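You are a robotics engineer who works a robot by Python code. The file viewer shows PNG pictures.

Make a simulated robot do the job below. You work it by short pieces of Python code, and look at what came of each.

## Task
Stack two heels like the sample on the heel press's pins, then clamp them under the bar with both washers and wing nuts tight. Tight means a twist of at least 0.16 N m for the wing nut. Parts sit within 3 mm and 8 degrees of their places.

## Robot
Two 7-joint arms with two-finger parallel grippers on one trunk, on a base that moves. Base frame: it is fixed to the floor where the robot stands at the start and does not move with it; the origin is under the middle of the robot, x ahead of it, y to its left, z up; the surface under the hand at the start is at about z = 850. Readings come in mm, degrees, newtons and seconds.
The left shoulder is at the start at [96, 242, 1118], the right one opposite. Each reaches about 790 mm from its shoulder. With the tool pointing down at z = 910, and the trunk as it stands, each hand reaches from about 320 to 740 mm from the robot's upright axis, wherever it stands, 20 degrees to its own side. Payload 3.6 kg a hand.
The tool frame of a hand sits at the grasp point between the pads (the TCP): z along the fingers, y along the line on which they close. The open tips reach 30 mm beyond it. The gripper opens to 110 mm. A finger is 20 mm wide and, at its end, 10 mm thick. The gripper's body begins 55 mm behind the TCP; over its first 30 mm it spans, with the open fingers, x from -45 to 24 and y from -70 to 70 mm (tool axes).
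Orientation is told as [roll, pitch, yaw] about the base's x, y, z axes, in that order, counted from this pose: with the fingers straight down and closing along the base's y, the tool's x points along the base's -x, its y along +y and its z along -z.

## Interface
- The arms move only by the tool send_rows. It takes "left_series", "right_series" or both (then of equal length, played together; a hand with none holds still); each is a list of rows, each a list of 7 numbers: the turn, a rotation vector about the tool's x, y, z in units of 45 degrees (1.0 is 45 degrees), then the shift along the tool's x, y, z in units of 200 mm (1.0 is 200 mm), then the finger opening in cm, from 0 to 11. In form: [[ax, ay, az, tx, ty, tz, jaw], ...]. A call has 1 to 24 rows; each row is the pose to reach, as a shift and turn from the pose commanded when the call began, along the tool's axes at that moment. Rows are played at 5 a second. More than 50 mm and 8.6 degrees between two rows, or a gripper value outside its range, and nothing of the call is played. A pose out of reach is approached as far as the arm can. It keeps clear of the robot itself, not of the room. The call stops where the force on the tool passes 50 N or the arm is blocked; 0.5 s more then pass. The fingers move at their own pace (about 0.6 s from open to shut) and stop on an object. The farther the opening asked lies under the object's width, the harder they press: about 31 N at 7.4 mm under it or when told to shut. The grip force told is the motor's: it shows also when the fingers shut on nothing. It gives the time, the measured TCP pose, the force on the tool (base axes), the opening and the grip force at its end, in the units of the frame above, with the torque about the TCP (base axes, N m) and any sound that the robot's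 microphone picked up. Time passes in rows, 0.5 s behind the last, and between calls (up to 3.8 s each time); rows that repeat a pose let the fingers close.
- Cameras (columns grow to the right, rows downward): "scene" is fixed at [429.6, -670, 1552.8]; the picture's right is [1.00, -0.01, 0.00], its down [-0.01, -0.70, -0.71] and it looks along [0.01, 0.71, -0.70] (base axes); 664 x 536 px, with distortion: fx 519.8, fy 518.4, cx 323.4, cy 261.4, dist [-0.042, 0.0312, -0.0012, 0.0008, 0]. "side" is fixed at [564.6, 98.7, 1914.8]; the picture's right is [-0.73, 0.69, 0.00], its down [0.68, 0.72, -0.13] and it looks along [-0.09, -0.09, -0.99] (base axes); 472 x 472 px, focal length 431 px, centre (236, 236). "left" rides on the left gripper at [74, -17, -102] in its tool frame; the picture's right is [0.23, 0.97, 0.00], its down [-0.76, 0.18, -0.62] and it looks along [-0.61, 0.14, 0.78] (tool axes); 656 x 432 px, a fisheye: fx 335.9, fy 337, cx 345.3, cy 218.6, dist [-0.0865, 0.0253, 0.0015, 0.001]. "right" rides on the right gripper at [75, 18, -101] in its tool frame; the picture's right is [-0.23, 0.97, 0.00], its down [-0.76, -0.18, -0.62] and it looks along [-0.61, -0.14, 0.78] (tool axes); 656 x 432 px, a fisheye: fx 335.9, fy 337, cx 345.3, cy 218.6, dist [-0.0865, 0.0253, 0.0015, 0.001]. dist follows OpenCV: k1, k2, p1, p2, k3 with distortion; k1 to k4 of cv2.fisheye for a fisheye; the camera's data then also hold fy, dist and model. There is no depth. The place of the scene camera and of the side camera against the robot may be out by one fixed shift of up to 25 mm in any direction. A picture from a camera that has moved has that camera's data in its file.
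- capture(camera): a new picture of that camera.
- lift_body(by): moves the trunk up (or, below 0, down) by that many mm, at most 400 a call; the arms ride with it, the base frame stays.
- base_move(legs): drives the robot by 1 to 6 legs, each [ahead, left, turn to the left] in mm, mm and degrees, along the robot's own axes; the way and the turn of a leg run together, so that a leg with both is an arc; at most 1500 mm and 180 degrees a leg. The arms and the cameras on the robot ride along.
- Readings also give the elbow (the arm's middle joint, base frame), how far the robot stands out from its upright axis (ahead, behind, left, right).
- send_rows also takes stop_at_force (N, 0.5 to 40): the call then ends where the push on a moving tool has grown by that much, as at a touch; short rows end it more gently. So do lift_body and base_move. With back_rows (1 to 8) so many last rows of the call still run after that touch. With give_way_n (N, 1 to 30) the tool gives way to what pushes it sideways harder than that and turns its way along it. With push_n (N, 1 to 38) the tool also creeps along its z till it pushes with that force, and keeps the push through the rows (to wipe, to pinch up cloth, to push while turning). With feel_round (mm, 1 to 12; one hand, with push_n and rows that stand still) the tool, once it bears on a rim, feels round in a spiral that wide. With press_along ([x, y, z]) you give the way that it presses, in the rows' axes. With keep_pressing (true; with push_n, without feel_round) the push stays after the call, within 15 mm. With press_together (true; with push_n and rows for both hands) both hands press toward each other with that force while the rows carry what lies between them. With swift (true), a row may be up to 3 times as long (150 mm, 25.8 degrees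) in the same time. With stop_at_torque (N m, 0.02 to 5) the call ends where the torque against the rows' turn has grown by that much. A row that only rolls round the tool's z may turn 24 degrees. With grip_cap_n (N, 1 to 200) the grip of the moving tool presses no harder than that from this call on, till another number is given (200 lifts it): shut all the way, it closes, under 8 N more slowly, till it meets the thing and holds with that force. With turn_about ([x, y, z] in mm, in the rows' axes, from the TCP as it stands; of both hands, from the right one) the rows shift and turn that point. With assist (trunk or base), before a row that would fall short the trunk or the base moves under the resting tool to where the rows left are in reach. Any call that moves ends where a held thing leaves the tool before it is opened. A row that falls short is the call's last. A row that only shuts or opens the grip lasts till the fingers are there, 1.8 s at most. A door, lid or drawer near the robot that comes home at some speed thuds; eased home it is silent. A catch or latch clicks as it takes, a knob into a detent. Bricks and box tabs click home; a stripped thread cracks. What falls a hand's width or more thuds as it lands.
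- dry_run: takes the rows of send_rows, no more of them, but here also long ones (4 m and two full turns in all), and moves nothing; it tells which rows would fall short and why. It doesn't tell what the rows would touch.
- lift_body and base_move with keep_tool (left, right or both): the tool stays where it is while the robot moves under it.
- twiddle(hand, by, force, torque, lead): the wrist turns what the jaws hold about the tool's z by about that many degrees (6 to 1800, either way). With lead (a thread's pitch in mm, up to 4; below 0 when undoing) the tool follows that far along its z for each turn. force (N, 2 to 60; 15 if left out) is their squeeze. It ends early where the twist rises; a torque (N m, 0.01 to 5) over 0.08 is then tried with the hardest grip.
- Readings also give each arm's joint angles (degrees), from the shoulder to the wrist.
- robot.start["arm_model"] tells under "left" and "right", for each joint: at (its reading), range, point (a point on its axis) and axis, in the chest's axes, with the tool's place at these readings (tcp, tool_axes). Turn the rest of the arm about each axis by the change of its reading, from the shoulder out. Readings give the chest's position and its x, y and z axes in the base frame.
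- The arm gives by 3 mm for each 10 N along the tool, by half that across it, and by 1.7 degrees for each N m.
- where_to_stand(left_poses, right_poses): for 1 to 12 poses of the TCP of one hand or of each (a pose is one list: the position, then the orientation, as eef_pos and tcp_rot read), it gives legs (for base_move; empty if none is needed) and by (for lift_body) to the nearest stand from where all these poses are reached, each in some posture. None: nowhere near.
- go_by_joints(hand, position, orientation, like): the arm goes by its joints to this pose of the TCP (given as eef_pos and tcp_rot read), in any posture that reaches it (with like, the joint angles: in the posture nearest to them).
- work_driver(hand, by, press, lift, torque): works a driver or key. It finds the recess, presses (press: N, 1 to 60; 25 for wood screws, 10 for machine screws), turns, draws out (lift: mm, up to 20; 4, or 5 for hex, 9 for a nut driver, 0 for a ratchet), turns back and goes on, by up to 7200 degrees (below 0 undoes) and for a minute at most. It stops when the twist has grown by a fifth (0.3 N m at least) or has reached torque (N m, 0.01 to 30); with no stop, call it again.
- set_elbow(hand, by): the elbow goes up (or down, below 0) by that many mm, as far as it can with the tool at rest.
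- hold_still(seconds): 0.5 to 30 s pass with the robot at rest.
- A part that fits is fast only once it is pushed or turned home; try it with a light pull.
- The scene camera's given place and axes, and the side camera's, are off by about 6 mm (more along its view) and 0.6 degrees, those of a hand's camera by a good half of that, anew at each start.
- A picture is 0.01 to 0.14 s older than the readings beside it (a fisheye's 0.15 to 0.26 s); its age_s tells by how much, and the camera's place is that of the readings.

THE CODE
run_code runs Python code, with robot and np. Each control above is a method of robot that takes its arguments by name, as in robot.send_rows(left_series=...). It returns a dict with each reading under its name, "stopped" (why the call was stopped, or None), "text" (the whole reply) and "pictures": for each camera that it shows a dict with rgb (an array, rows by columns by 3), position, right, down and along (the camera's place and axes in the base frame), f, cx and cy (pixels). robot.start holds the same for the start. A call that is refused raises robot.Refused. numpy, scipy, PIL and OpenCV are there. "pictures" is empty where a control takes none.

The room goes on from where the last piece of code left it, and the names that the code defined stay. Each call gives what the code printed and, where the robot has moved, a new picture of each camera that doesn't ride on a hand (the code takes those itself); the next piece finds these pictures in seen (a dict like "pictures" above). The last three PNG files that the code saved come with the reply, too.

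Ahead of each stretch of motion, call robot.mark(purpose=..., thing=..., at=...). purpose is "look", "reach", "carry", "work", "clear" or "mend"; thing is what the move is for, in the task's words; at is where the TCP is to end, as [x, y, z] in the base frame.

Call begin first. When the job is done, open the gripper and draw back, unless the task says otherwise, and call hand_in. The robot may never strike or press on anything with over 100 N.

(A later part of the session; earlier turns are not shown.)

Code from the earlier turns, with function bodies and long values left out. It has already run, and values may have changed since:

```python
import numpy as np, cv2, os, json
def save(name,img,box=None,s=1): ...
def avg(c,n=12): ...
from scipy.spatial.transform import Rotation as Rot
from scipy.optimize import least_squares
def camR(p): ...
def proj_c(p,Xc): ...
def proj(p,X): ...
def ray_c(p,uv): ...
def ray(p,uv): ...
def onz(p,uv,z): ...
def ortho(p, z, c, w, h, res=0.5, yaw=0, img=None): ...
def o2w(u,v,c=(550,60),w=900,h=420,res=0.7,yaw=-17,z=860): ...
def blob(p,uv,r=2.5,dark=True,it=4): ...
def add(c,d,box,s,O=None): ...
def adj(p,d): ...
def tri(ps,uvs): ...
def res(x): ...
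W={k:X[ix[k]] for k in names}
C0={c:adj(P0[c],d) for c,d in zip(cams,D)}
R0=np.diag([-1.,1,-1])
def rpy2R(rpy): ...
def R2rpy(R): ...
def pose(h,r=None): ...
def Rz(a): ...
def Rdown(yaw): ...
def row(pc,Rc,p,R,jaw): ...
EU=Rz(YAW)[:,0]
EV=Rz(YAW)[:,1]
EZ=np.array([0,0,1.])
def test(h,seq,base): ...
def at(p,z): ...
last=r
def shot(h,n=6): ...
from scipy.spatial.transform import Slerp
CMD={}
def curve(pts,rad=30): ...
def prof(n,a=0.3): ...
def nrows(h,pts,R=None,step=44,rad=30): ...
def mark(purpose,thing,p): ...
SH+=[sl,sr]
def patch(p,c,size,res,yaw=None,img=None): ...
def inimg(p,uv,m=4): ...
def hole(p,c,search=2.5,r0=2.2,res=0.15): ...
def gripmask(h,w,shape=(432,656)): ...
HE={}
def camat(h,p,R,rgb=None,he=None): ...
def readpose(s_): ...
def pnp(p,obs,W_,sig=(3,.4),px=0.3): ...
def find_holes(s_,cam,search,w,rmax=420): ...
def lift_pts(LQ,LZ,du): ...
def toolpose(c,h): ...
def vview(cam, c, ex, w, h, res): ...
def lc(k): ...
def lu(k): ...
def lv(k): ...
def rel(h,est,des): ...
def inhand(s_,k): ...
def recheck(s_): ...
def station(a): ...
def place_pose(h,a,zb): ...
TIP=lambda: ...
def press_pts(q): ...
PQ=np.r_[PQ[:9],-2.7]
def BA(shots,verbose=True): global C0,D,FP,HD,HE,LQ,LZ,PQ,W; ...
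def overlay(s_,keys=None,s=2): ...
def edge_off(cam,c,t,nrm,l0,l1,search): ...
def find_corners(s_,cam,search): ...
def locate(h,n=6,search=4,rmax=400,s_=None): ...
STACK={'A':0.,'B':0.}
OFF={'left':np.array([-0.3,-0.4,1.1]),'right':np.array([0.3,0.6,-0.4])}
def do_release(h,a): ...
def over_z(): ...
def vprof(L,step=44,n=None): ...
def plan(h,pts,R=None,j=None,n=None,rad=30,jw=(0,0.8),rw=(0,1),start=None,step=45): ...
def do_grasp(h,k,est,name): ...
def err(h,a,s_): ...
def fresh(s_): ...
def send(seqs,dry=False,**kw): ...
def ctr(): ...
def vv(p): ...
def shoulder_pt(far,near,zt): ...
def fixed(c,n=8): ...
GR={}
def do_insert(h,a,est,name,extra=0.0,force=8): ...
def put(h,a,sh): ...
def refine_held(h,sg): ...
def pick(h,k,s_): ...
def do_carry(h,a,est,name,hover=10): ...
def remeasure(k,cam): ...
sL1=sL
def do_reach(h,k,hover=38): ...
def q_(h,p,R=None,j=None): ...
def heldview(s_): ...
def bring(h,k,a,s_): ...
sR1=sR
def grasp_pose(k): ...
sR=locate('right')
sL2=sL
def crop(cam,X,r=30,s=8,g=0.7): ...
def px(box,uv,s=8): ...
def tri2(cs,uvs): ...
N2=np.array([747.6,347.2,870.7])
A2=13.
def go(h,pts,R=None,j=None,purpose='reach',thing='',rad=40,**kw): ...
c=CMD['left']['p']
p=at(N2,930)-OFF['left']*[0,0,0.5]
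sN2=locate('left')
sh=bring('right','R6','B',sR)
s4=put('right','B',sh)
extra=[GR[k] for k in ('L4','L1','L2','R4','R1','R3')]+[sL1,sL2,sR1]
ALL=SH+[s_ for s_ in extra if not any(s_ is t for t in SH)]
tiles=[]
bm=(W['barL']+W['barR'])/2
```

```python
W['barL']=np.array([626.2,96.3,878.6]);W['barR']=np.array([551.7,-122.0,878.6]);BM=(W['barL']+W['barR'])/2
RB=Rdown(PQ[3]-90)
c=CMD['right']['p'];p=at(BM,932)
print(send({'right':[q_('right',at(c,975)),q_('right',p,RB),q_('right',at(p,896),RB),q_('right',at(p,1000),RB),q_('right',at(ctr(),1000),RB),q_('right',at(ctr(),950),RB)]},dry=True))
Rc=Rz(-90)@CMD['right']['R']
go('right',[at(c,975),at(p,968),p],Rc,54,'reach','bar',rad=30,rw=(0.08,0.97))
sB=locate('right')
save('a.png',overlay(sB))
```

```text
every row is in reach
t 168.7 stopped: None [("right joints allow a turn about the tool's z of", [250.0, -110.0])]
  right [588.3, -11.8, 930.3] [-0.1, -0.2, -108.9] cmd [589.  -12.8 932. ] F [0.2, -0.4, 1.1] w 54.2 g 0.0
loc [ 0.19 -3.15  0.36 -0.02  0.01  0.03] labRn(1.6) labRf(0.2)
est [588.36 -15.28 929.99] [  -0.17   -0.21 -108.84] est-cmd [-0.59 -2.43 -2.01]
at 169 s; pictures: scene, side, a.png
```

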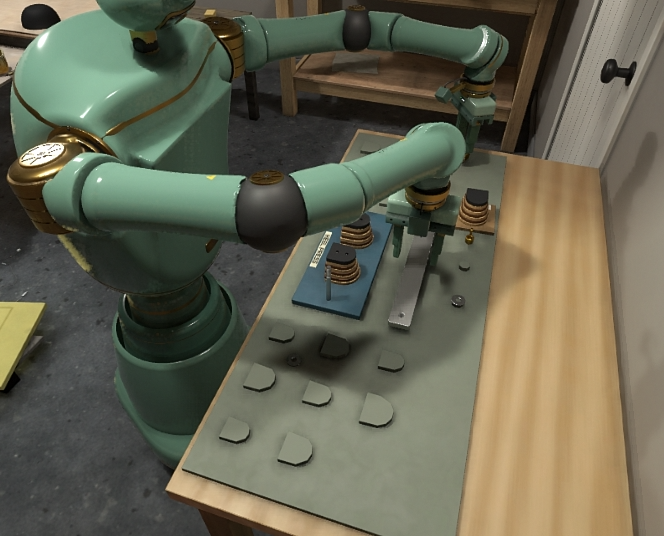

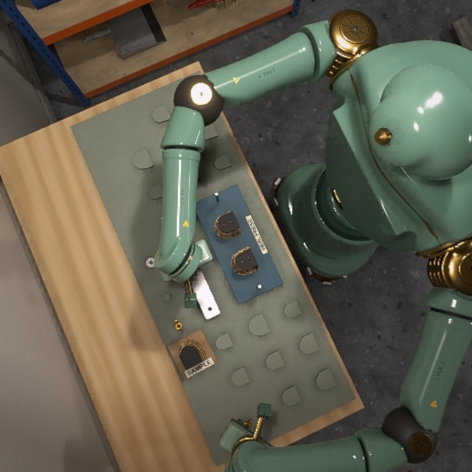

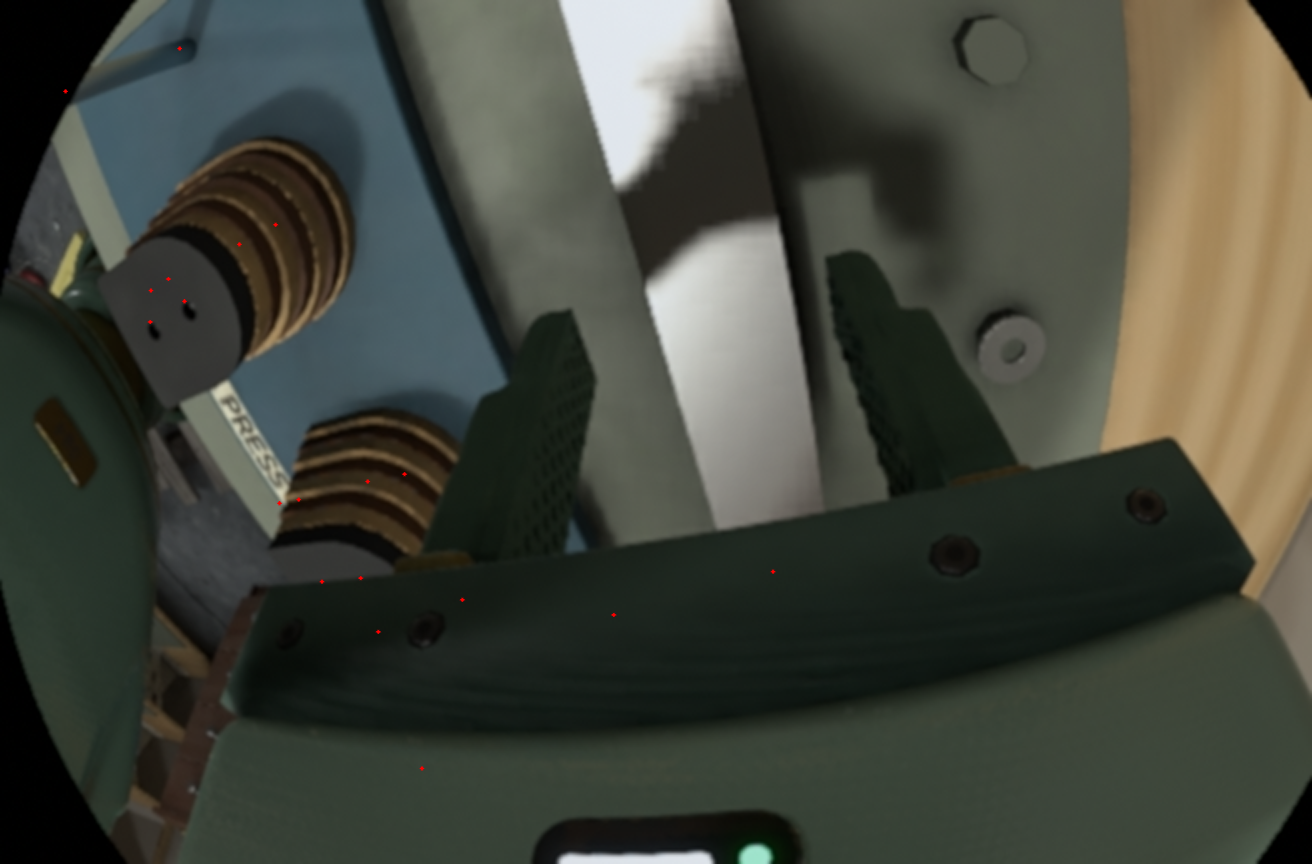

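```python
sB['cam']=camat('right',*readpose(sB),sB['pic']['rgb']);sB['est']=toolpose(sB['cam'],'right');print(sB['est'][0])
S2=onz(sB['cam'],(497.5,25),868)[0]
def circ_views(X,r0,views,search=3,size=40,maxd=330,label=''):
    tiles=[];out=[]
    for i,s_ in views:
        m=gripmask(s_['h'],s_['w']);uv=proj(s_['cam'],X)
        if inimg(s_['cam'],uv,14)[0] and not m[int(uv[0,1]),int(uv[0,0])] and np.linalg.norm(X-s_['cam']['position'])<maxd:
            u,inf=hole(s_['cam'],X,search,r0);im,_=patch(s_['cam'],inf['X'],size,size/240,img=s_['cam']['rgb']);im=(255*(im/255.)**.7).astype(np.uint8);cv2.circle(im,(120,120),int(round(inf['r']*240/size)),(255,0,0),1);cv2.putText(im,str(i)+label,(5,20),0,.6,(255,255,0));tiles.append(im)
            d=inf['X']-s_['cam']['position'];print(i,label,s_['h'],inf['X'].round(2),'r',round(inf['r'],2),round(inf['e'],2),'slope',(d[:2]/-d[2]).round(2));out.append((i,s_,u))
    return tiles,out
def sheet(tiles,n=6):
    tiles=list(tiles)
    while len(tiles)%n: tiles.append(tiles[0]*0)
    return np.vstack([np.hstack(tiles[i:i+n]) for i in range(0,len(tiles),n)])
V=list(enumerate(ALL+[sB]))
print(W['W1'],W['W2'])
t1,o1=circ_views(at(W['W1'],869.5),11,V,label='W1')
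t2,o2=circ_views(at(S2,868),8.5,V,label='S2')
t3,o3=circ_views(at(W['W2'],862),11,V+[(30,GR['R6']),(31,GR['R8']),(32,sR)],label='W2',maxd=280)
save('a.png',sheet(t1+t2));save('b.png',sheet(t3))
```

```text
[588.16846599 -12.08264205 929.59732282]
[654.96733031 -83.06417536 868.08028854] [ 377.96991687 -194.22577283  860.72938821]
14 W1 left [655.75 -81.94 869.5 ] r 11.32 0.22 slope [ 0.61 -2.07]
19 W1 left [654.7  -82.89 869.5 ] r 11.62 0.1 slope [ 0.46 -1.57]
20 W1 right [653.41 -84.48 869.5 ] r 11.63 0.06 slope [1.16 0.49]
21 W1 right [656.15 -81.33 869.5 ] r 11.69 0.07 slope [ 0.21 -0.81]
13 S2 left [683.97   4.17 868.  ] r 9.02 0.19 slope [ 0.6  -1.98]
18 S2 left [683.97   3.85 868.  ] r 9.05 0.12 slope [ 0.48 -1.54]
19 S2 left [683.99   4.21 868.  ] r 9.08 0.11 slope [ 0.63 -1.05]
21 S2 right [685.09   4.78 868.  ] r 9.12 0.1 slope [ 0.39 -0.27]
10 W2 left [ 378.38 -196.03  862.  ] r 11.49 0.21 slope [-0.   -0.94]
15 W2 right [ 378.33 -193.99  862.  ] r 11.78 0.03 slope [0.23 0.21]
17 W2 right [ 377.82 -194.05  862.  ] r 11.47 0.06 slope [ 0.03 -0.43]
31 W2 right [ 379.13 -195.05  862.  ] r 11.32 0.17 slope [1.07 0.63]
32 W2 right [ 378.2  -194.19  862.  ] r 11.4 0.25 slope [ 0.51 -0.47]
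at 169 s; pictures: a.png, b.png
```

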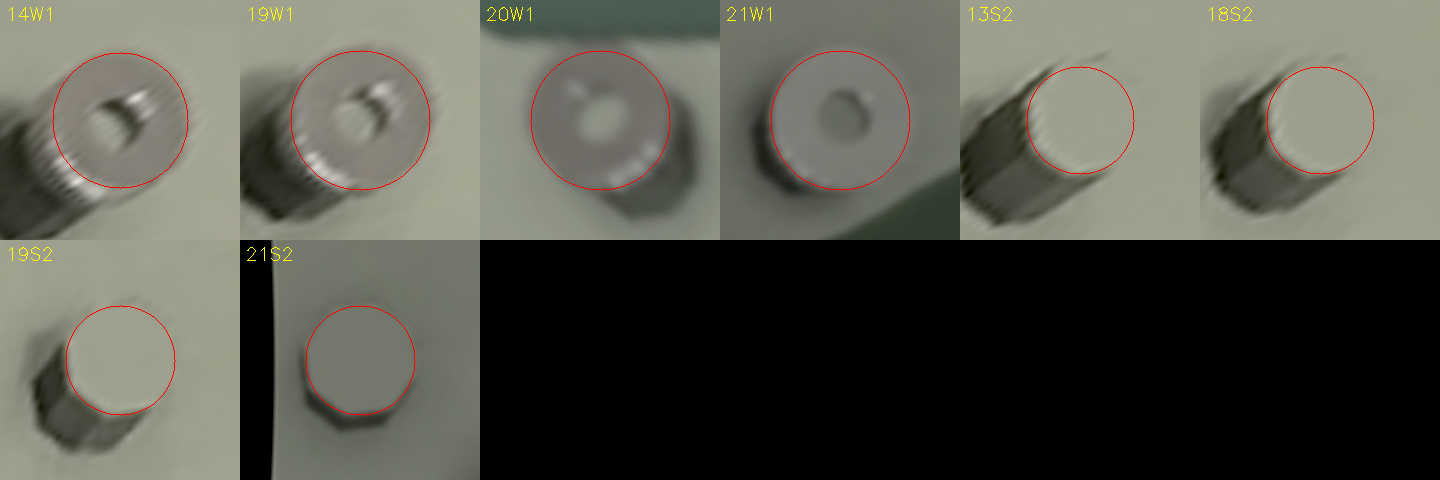

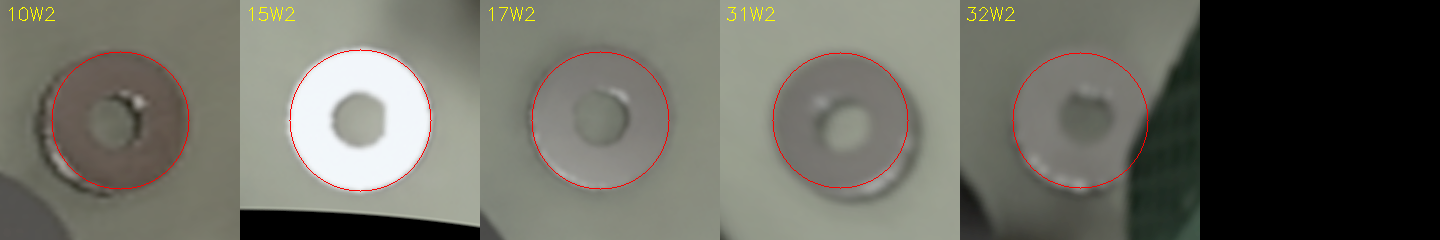

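```python
W['S2']=np.array([684.0,4.1,868.0])
def edge_pts(cam,c,t,nrm,ss,search=2.0,L=6):
    out=[]
    for s0 in ss:
        o=edge_off(cam,c+t*s0,t,nrm,-L/2,L/2,search)
        if o is not None: out.append((s0,o,proj(cam,c+t*s0+nrm*o)[0]))
    return out
EU=Rz(PQ[3])[:,0];EV=Rz(PQ[3])[:,1]
cam=adj(sB['cam'],np.array([-1.1,-0.65,0,0,0,0]))
for nm,c,ss in (('near',BM-17.85*EU,range(-70,61,13)),('far',BM+17.85*EU,range(-70,61,13)),('plate',(W['cLf']+W['cRf'])/2,range(0,81,10))):
    print(nm,[(s0,round(float(o),2)) for s0,o,u in edge_pts(cam,c,EV,EU,ss,2.5)])
print((W['cLf']-ctr())@EU,(W['cRf']-ctr())@EU,vv(W['cLf']),vv(W['cRf']))
def mk(im,res,r,col=(255,0,0)):
    im=(255*(np.clip(im,0,255)/255.)**.7).astype(np.uint8);n=im.shape[0];cv2.circle(im,(int(n*8-8),int(n*8-8)),int(r/res*16),col,1,cv2.LINE_AA,4);return im
save('a.png',np.hstack([mk(patch(cam,X_,30,0.075)[0],0.075,r_) for X_,r_ in ((W['PLb'],4),(W['S2'],9),(at(station('A')+8.47*EU,923.4),2.4),(np.array([654.6,-82.8,870.2]),11.5))]))
save('b.png',patch(cam,at(BM,878.6),200,0.2,img=cam['rgb'])[0])
```

```text
near [(-70, 0.92), (-57, 0.96), (-44, 0.92), (-31, 0.96), (-18, 0.96), (-5, 0.97), (8, 1.14), (21, 1.11), (34, 0.93), (47, 0.94), (60, 0.96)]
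far [(-70, 0.65), (-57, 0.85), (-44, 0.9), (-31, 0.99), (-18, 1.02), (-5, 0.98), (8, 1.03), (21, 0.92), (34, 0.93), (47, 0.86), (60, 0.88)]
plate [(0, 1.19), (10, 1.22), (20, 1.26), (30, 1.25), (40, 1.1), (50, 1.3), (60, 1.25), (70, 1.21), (80, 1.06)]
56.61350968282022 56.80009914927764 133.66151476514145 -133.95615476495323
at 169 s; pictures: a.png, b.png
```

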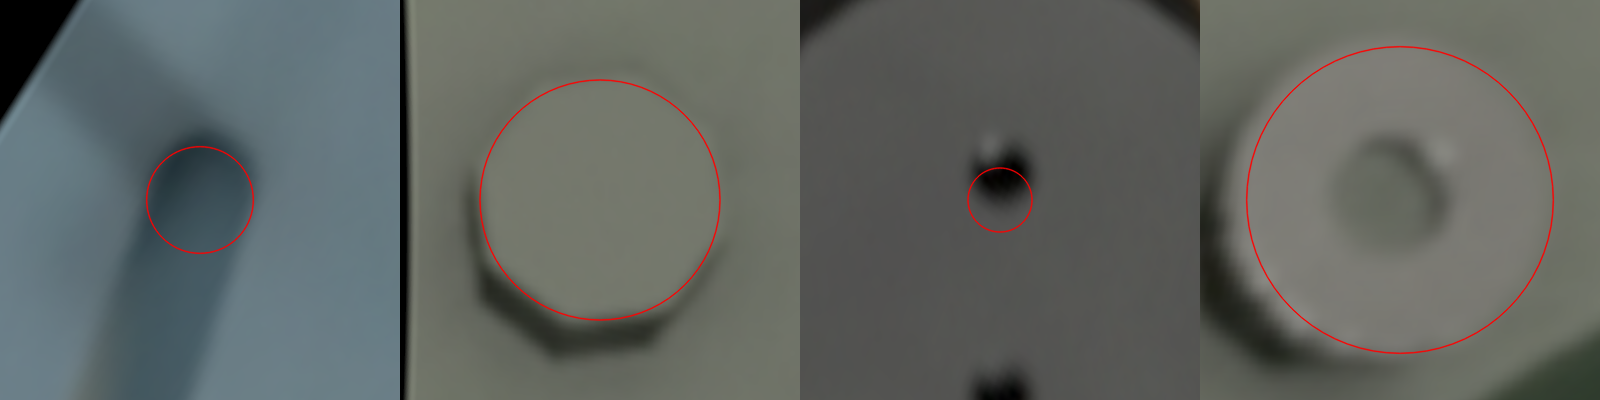

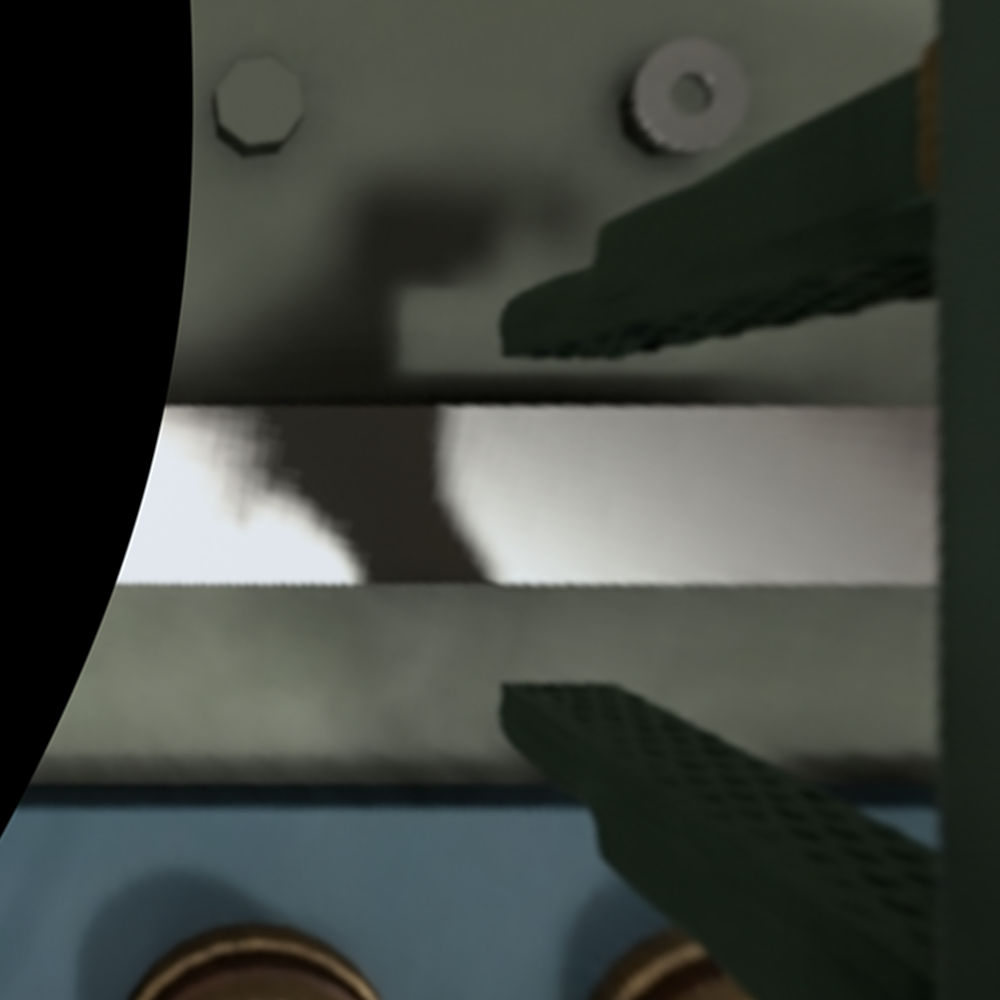

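```python
cam=adj(cam,np.r_[-1.0*EU,0,0,0]);sB['cam']=cam;sB['est']=toolpose(cam,'right')
W['S2']=W['S2']-1.0*EU;W['W1']=np.array([654.6,-82.8,870.2])+0.6*EV-0.7*EU
def descend_grip(h,p,R,jopen,jshut,name,f=(0.3,0.7,0.93,1.0),g=(0.7,1,1,1)):
    c=CMD[h];j=c['j'];dz=c['p'][2]-p[2];sl_=Slerp([0,1],Rot.from_matrix([c['R'],R]))
    seq=[dict(p=np.r_[c['p'][:2]+(p-c['p'])[:2]*b,c['p'][2]-dz*a],R=sl_(b).as_matrix(),j=j+(jopen-j)*b) for a,b in zip(f,g)]
    seq+=[dict(seq[-1],j=jshut)];mark('reach',name,p);return send({h:seq})
p,R=rel('right',sB['est'],(at(BM,896.3),RB));print(p,R2rpy(R))
descend_grip('right',p,R,46,20,'bar')
def rawshot(h,n=6):
    s_=shot(h,n);s_['w']=last[h+'_width'];s_['man']={};s_['holes']={};s_['cmd']=dict(CMD[h]);s_['cam']=camat(h,*readpose(s_),s_['pic']['rgb']);s_['est']=toolpose(s_['cam'],h);return s_
gB=rawshot('right');print(gB['est'][0],R2rpy(gB['est'][1]))
cam=gB['cam']
for nm,c,ss in (('near',BM-17.85*EU,[-45,-35,25,35,45,55]),('far',BM+17.85*EU,[-45,-35,25,35,45,55]),('plate',(W['cLf']+W['cRf'])/2,range(0,81,10))):
    print(nm,[(s0,round(float(o),2)) for s0,o,u in edge_pts(cam,c,EV,EU,ss,3.5)])
save('a.png',np.hstack([mk(patch(cam,X_,30,0.075)[0],0.075,r_) for X_,r_ in ((W['PLb'],4),(W['S2'],9),(at(station('A')+8.47*EU,923.4),2.4),(W['W1'],11.5))]))
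save('b.png',gB['pic']['rgb'],s=2)
```

```text
[591.77790902 -13.29042811 898.70267718] [   0.159247      0.1717074  -108.29546376]
t 170.3 stopped: None [("right joints allow a turn about the tool's z of", [250.0, -110.0])]
  right [593.6, -12.0, 896.2] [0.3, 0.0, -108.9] cmd [591.8 -13.3 898.7] F [0.7, 0.5, -0.3] w 35.6 g 30.6
[592.32885848 -12.20823334 896.23143172] [ 2.55015207e-01  4.43485540e-02 -1.08873426e+02]
near [(-45, 3.42), (-35, 3.45), (25, 3.78), (35, 3.56), (45, 3.71), (55, 3.63)]
far [(-45, 3.19), (-35, 3.38), (25, 3.57), (35, 3.54), (45, 3.55), (55, 3.43)]
plate [(0, 1.69), (10, 1.69), (20, 1.6), (30, 1.6), (40, 1.6), (50, 1.61), (60, 1.61), (70, 1.64), (80, 1.56)]
at 170 s; pictures: scene, side, a.png, b.png
```

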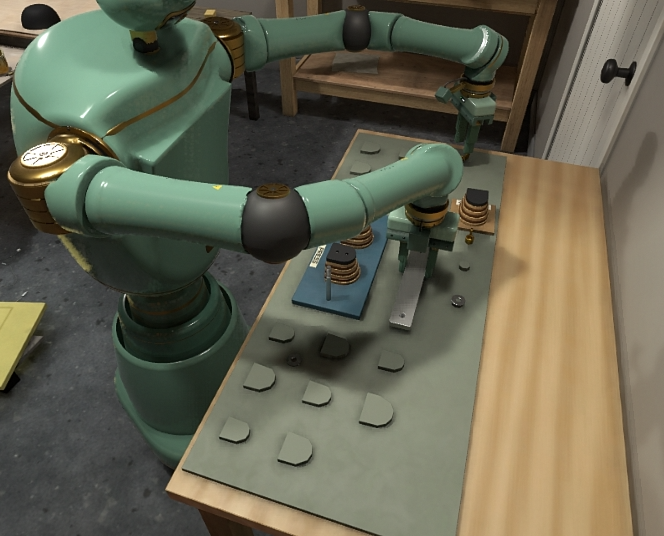

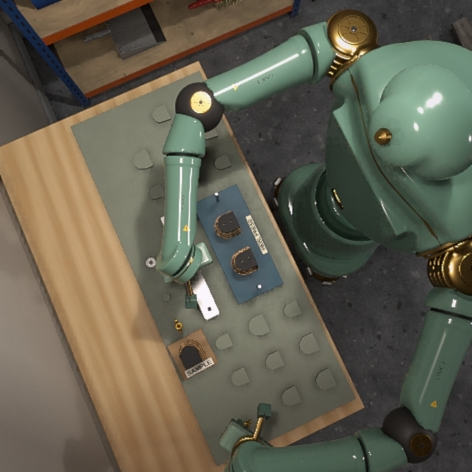

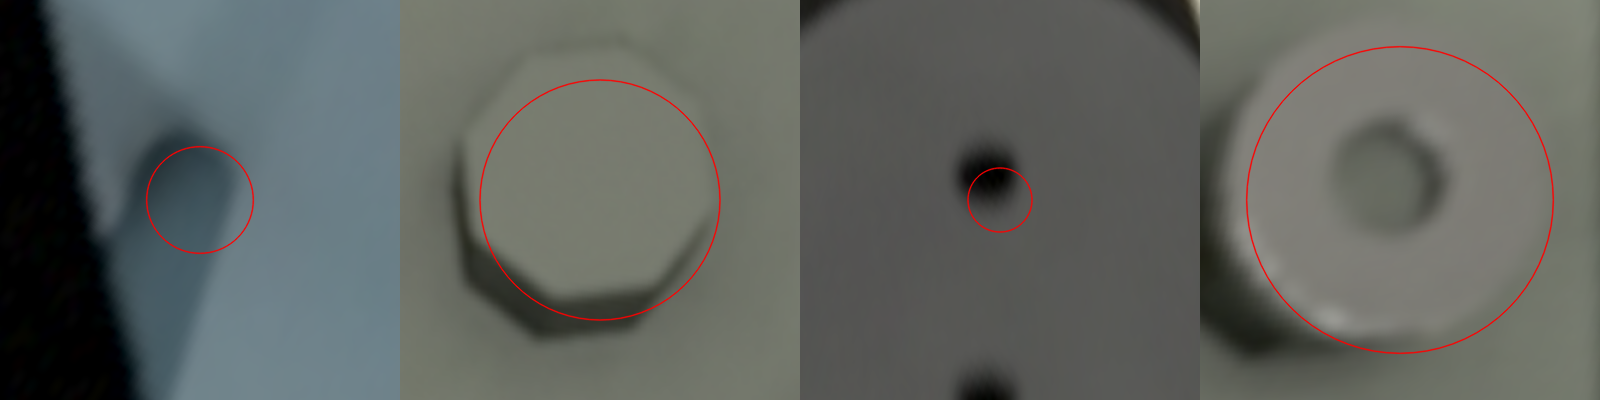

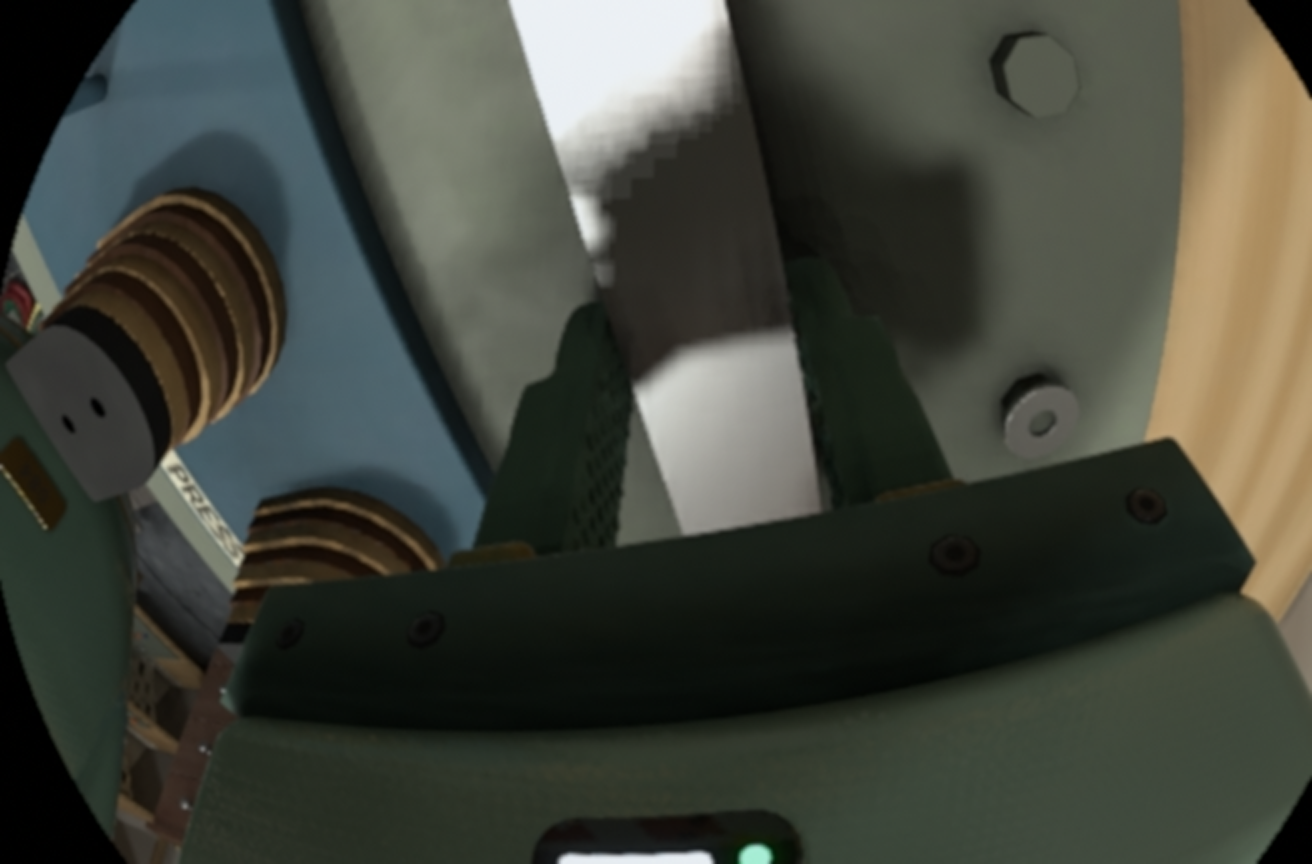

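```python
p,R=gB['est']
BH={'L':R.T@(W['barL']+3.85*EU+0.9*EV-p),'R':R.T@(W['barR']+3.15*EU+0.9*EV-p)};print(BH)
BT=10.6
camT=HE['right']
def bar_edges_tool(s_):
    cam=camat('right',np.zeros(3),R0,s_['pic']['rgb']);a=R0@BH['L'];b=R0@BH['R'];m=(a+b)/2;t=(a-b)/np.linalg.norm(a-b);n=np.cross(t,EZ)
    for nm,sg_ in (('near',-1),('far',1)): print(' ',nm,[(s0,round(float(o),2)) for s0,o,u in edge_pts(cam,m+sg_*17.85*n,t,n,[-45,-35,25,35,45,55],2.5)])
bar_edges_tool(gB)
def bar_pose(zb):
    d=BH['L']-BH['R'];ang=np.degrees(np.arctan2(d[1],d[0]))
    R=Rdown(PQ[3]-90+ang);m=(BH['L']+BH['R'])/2
    return at((W['PLt']+W['PRt'])/2,zb+BT)-R@m,R
pd,Rd=bar_pose(W['PLt'][2]+10);print(pd,R2rpy(Rd),Rd@(BH['L']-BH['R'])@EU)
estB=(p-1.8*EU-0.9*EV,R)
pc,Rc=rel('right',estB,(pd,Rd));c=CMD['right']['p']
Rc=Slerp([0,1],Rot.from_matrix([CMD['right']['R'],Rc]))(0.6).as_matrix()
go('right',[at(c,pc[2]+8),at(pc,pc[2]+8),pc],Rc,None,'carry','bar',rad=35,step=32)
hB=rawshot('right');print(hB['est'][0],R2rpy(hB['est'][1]),last['right_moment']);bar_edges_tool(hB)
save('a.png',overlay(hB))
```

```text
{'L': array([114.51891044,   0.72071964,  17.72346126]), 'R': array([-116.14368492,    0.14235285,   17.54234584])}
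  near [(-45, 0.04), (-35, 0.02), (25, 0.12), (35, -0.05), (45, 0.04), (55, -0.03)]
  far [(-45, -0.18), (-35, -0.0), (25, -0.0), (35, -0.07), (45, -0.08), (55, -0.21)]
[471.18172633  28.56041506 989.54474809] [   0.            0.         -108.70503353] -1.4034348411853493e-14
t 172.7 stopped: None [("right joints allow a turn about the tool's z of", [240.0, -130.0])]
  right [473.6, 29.4, 991.5] [-0.1, 0.0, -108.6] cmd [472.6  27.7 992. ] F [-0.3, 0.2, -2.2] w 35.8 g 31.2
[473.67902612  29.85117522 991.78612412] [-1.31219501e-01  5.29287003e-02 -1.08574283e+02] [0.01, 0.0, -0.03]
  near [(-45, -0.17), (-35, -0.21), (25, -1.89), (35, -1.83), (45, -1.9), (55, -1.8)]
  far [(-45, 2.86), (-35, 2.1), (25, -0.21), (35, -0.19), (45, -0.17), (55, -0.2)]
at 173 s; pictures: scene, side, a.png
```

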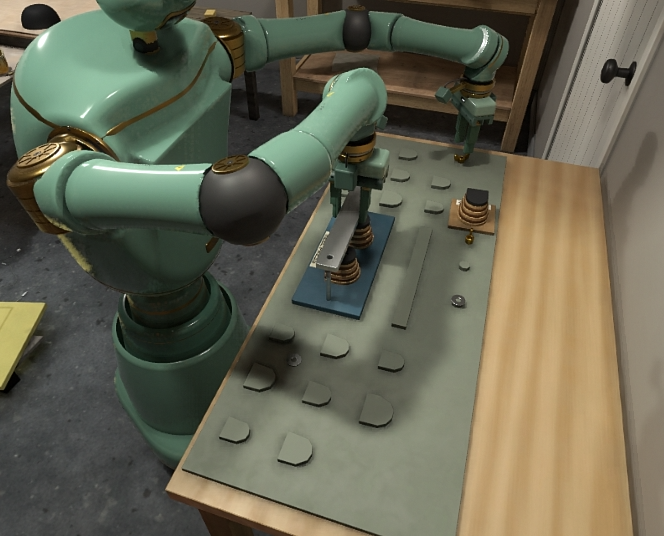

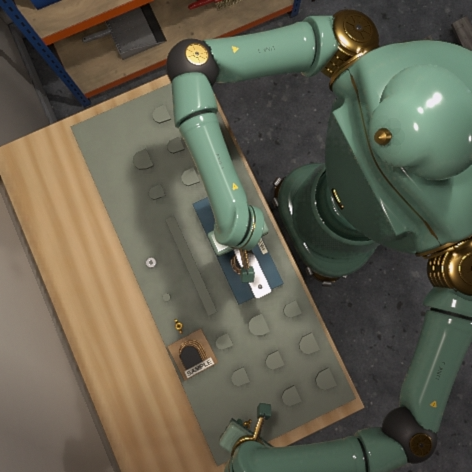

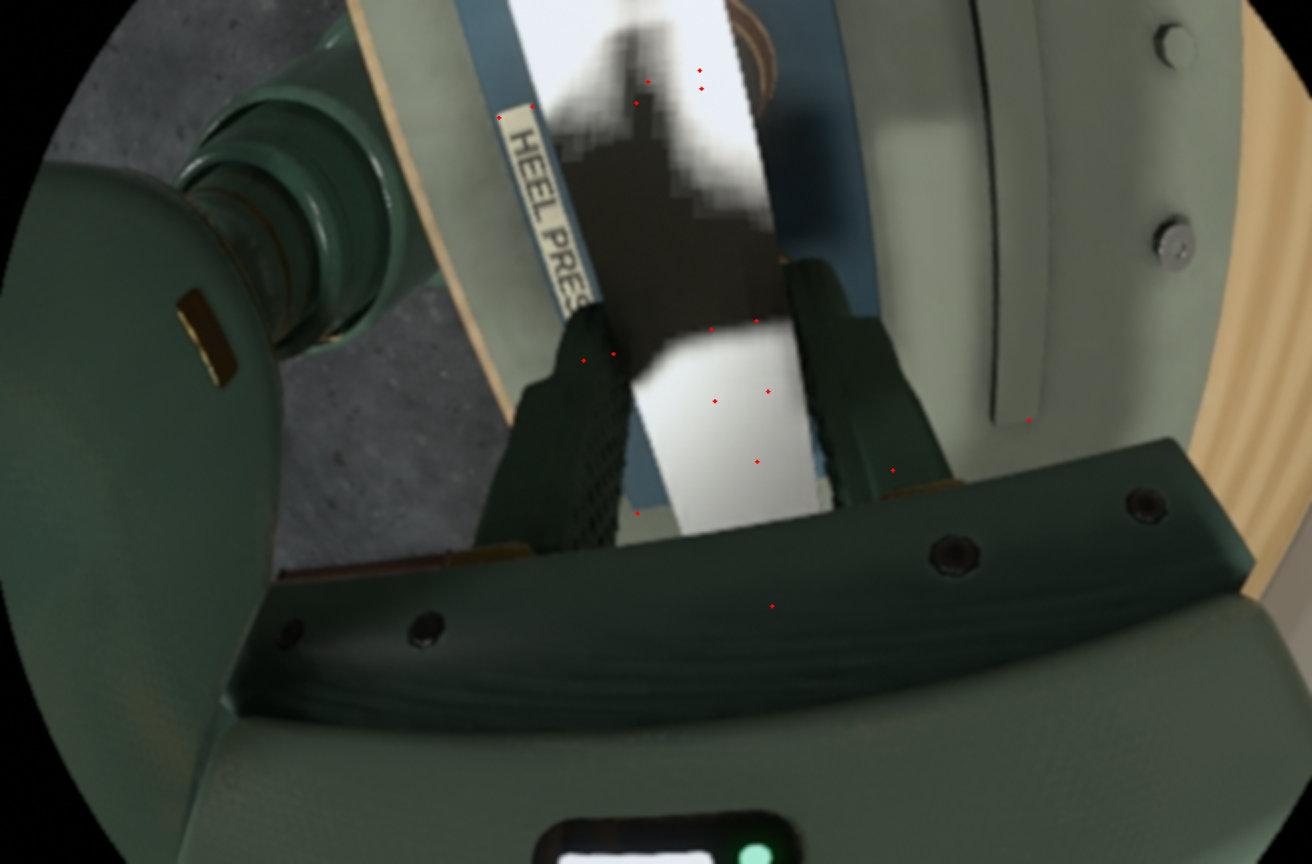

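```python
cam=hB['cam'];LN=[]
labn=(W['labLn']+W['labRn'])/2;labL=(W['labLn']+W['labLf'])/2;pf=(W['cLf']+W['cRf'])/2
def addline(nm,c,t,n,ss,search=2.5,L=6):
    e=edge_pts(cam,c,t,n,ss,search,L);print(nm,[(s0,round(float(o),2)) for s0,o,u in e])
    for s0,o,u in e: LN.append((c,n,u))
addline('label near',labn,EV,EU,[-10,0,10,20,30,40],2.2)
addline('label left',labL,EU,EV,[-3,0,2],3,3)
addline('plate far',pf,EV,EU,range(-20,71,15),3)
addline('plate right',at(ctr()-133.8*EV,PQ[2]),EU,EV,[-52,-45],3,5)
def fitlines(cam,LN,pts,sig=(2,.12)):
    def f(d):
        c_=adj(cam,d);r=[((onz(c_,u,c[2])[0]-c)@n)/0.2 for c,n,u in LN]
        for X,u in pts: r+=list((proj(c_,X)[0]-u)/0.5)
        return np.r_[r,d/np.repeat(sig,3)]
    s=least_squares(f,np.zeros(6),loss='soft_l1');print('fit',s.x.round(2),np.abs(s.fun).max().round(1));return adj(cam,s.x)
uS,iS=hole(cam,W['S2'],3,9);print('S2',(iS['X']-W['S2'])@EU,(iS['X']-W['S2'])@EV,iS['e'])
cam2=fitlines(cam,LN,[(W['S2'],uS)]);hB['cam']=cam2;hB['est']=toolpose(cam2,'right');p,R=hB['est'];print(p,R2rpy(R))
HL=p+R@BH['L'];HR=p+R@BH['R']
for X_,k in((HL,'PLt'),(HR,'PRt')): print(k,((X_-W[k])@EU).round(2),((X_-W[k])@EV).round(2),(X_[2]-BT-W[k][2]).round(2))
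fs=fixed('scene',12);fd=fixed('side',12)
save('a.png',np.vstack([np.hstack([mk(patch(fs,HR,50,0.1)[0],0.1,4.9),mk(patch(fd,HL,50,0.1)[0],0.1,4.9)]),np.hstack([mk(patch(C0['scene'],W['barR'],50,0.1)[0],0.1,4.9),mk(patch(C0['side'],W['barL'],50,0.1)[0],0.1,4.9)]),np.hstack([mk(patch(C0['scene'],W['PRt'],50,0.1)[0],0.1,3.5),mk(patch(C0['side'],W['PLt'],50,0.1)[0],0.1,3.5)])]))
```

```text
label near [(-10, -0.97), (0, -0.9), (10, -0.97), (20, -0.96), (30, -0.95), (40, -0.83)]
label left [(-3, 1.56), (0, 1.54), (2, 1.53)]
plate far [(-20, -0.72), (-5, -0.63), (10, -0.63), (25, -0.65), (40, -0.57), (55, -0.52)]
plate right [(-52, 2.65), (-45, 2.11)]
S2 -1.6075595301800563 1.4536146671847174 0.1811878770726949
fit [ 0.13 -0.24 -0.66 -0.4  -0.    0.03] 3.3
[473.84224012  28.89297816 991.54577259] [-2.92832383e-03 -3.22849170e-01 -1.08542725e+02]
PLt 2.09 1.61 11.27
PRt 2.74 0.54 12.75
at 173 s; pictures: a.png
```

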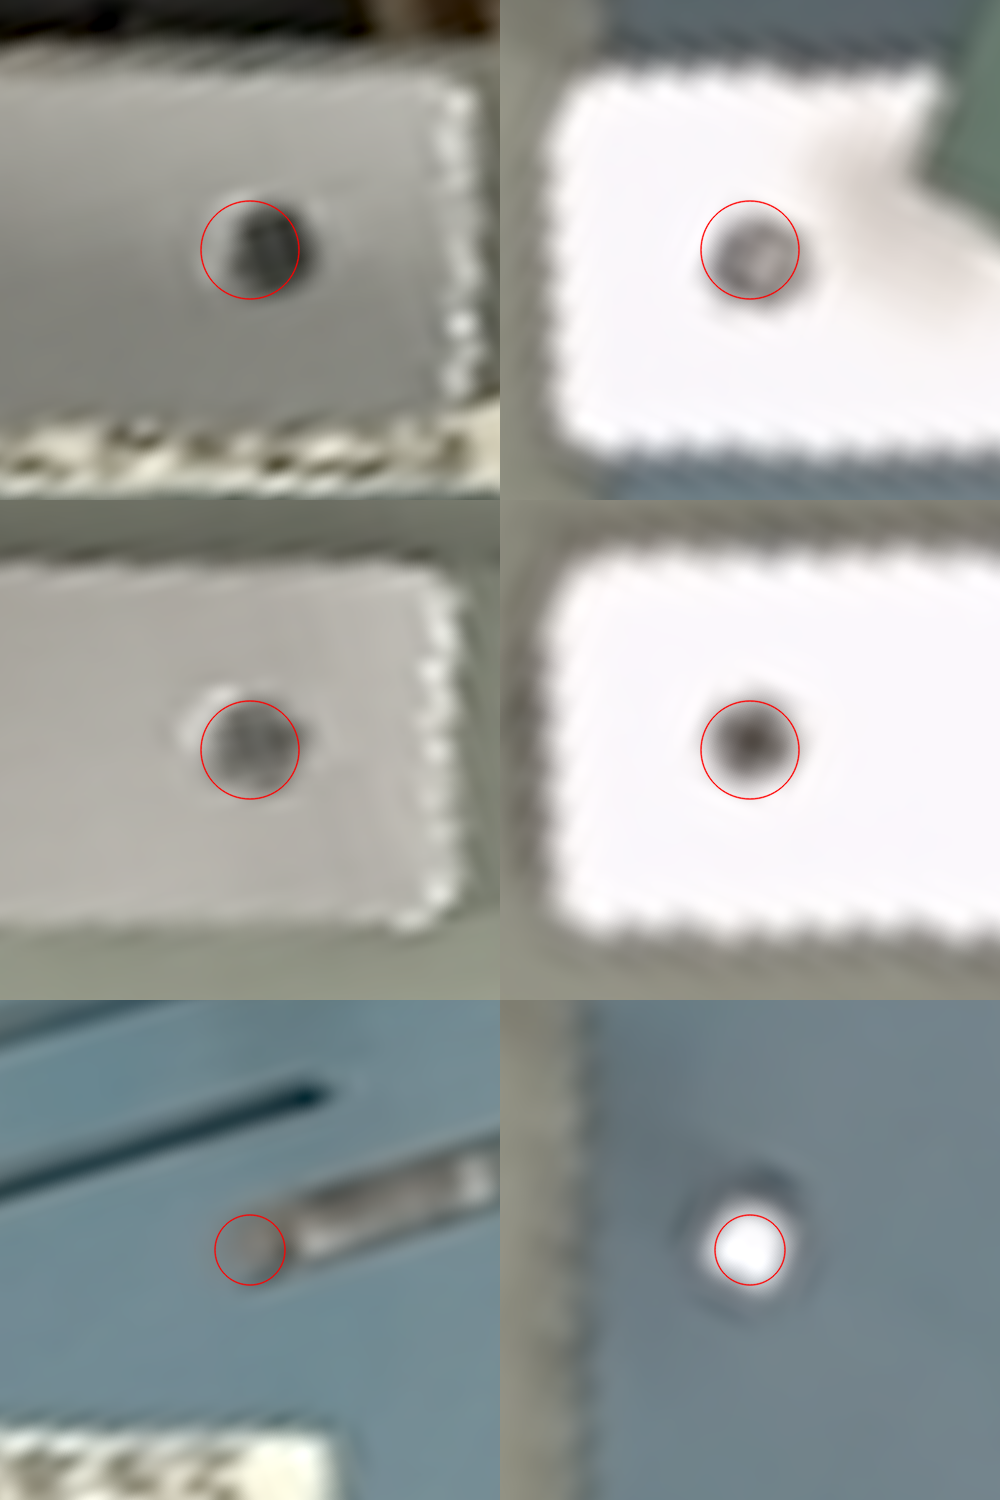

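```python
c=CMD['right'];p1=c['p']-1.8*EU-0.6*EV-7.5*EZ;R1_=Rz(-0.26)@c['R']
mark('carry','bar',p1)
send({'right':[q_('right',c['p']+(p1-c['p'])*[1,1,.8],R1_),q_('right',p1,R1_)]})
def barfix():
    global LN
    s_=rawshot('right');cam=s_['cam'];LN=[]
    def addline(nm,c,t,n,ss,search=2.5,L=6):
        e=edge_pts(cam,c,t,n,ss,search,L);print(nm,[round(float(o),2) for s0,o,u in e])
        for s0,o,u in e: LN.append((c,n,u))
    addline('label near',labn,EV,EU,[0,10,20,30,40],2.2);addline('label left',labL,EU,EV,[-3,0,2],3,3);addline('plate far',pf,EV,EU,range(-20,71,15),3)
    uS,iS=hole(cam,W['S2'],3,9)
    s_['cam']=fitlines(cam,LN,[(W['S2'],uS)],(2,.1));s_['est']=toolpose(s_['cam'],'right');p,R=s_['est'];print(p.round(2),R2rpy(R).round(2))
    HL=p+R@BH['L'];HR=p+R@BH['R']
    for X_,k in((HL,'PLt'),(HR,'PRt')): print(k,((X_-W[k])@EU).round(2),((X_-W[k])@EV).round(2),(X_[2]-BT-W[k][2]).round(2))
    fs=fixed('scene',12);fd=fixed('side',12);z=(HL[2]+HR[2])/2
    save('a.png',np.hstack([mk(patch(fd,at(W['PLt'],z),50,0.08)[0],0.08,4.9),mk(patch(fs,at(W['PRt'],z),50,0.08)[0],0.08,4.9)]))
    return s_
hB2=barfix()
```

```text
t 173.6 stopped: None [("right joints allow a turn about the tool's z of", [230.0, -140.0])]
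  right [472.5, 29.2, 983.5] [-0.1, 0.0, -108.5] cmd [470.7  27.8 984.5] F [0.5, -0.3, -2.5] w 35.8 g 30.5
label near [0.13, 0.11, 0.07, 0.06, 0.14]
label left [1.38, 1.37, 1.38]
plate far [1.5, 1.48, 1.21, 1.16, 1.19, 1.12]
fit [-1.39 -1.31 -1.94 -0.01 -0.05 -0.09] 1.9
[470.78  28.33 981.68] [-1.1000e-01  5.0000e-02 -1.0853e+02]
PLt -0.7 0.2 2.14
PRt 0.02 -0.87 2.13
at 174 s; pictures: scene, side, a.png
```

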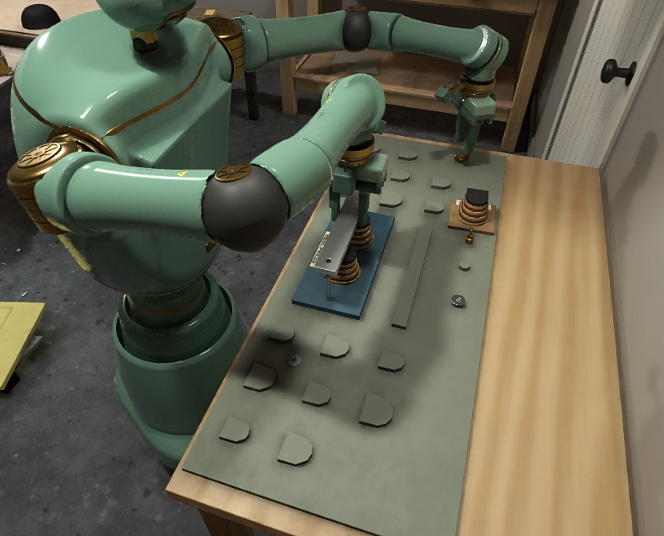

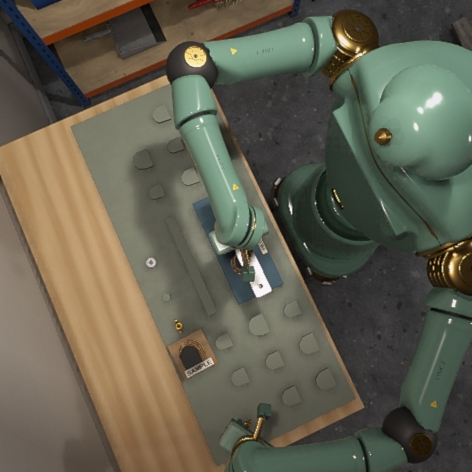

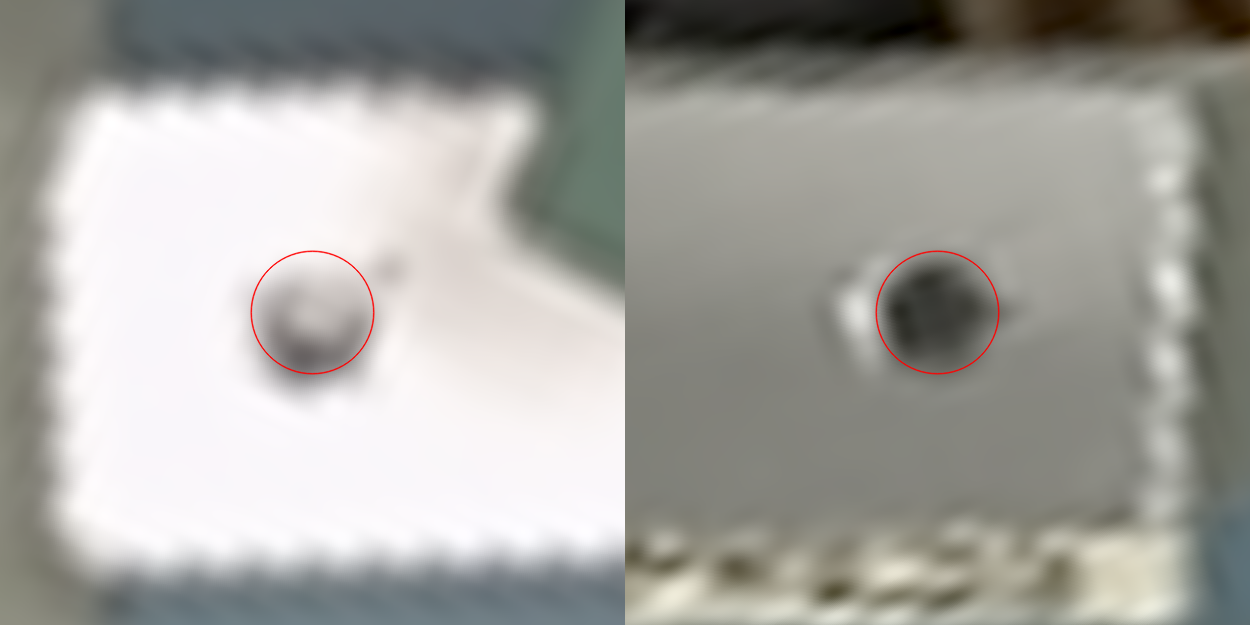

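```python
c=CMD['right'];p1=c['p']+0.5*EU-0.8*EZ;R1_=Rz(-0.18)@c['R']
zb_now=W['PLt'][2]+2.8;dz=zb_now-923.4;p2=at(p1,c['p'][2]-dz-0.8)
seq=[q_('right',p1,R1_),q_('right',p1-2*EZ,R1_)]+[q_('right',p1-2*EZ+(p2-p1+2*EZ)*f,R1_) for f in np.linspace(0,1,8)[1:]]
mark('carry','bar',p2)
r=send({'right':seq},stop_at_force=7);print(r['right_moment'])
fs=fixed('scene',8);fd=fixed('side',8)
save('a.png',fs['rgb'],(280,170,420,330),7)
```

```text
t 175.9 stopped: None [("right joints allow a turn about the tool's z of", [230.0, -140.0])]
  right [472.9, 28.6, 953.0] [-0.1, 0.0, -109.1] cmd [471.2  27.6 953. ] F [0.5, 0.1, -1.3] w 35.8 g 31.0
[-0.06, 0.01, 0.03]
at 176 s; pictures: scene, side, a.png
```

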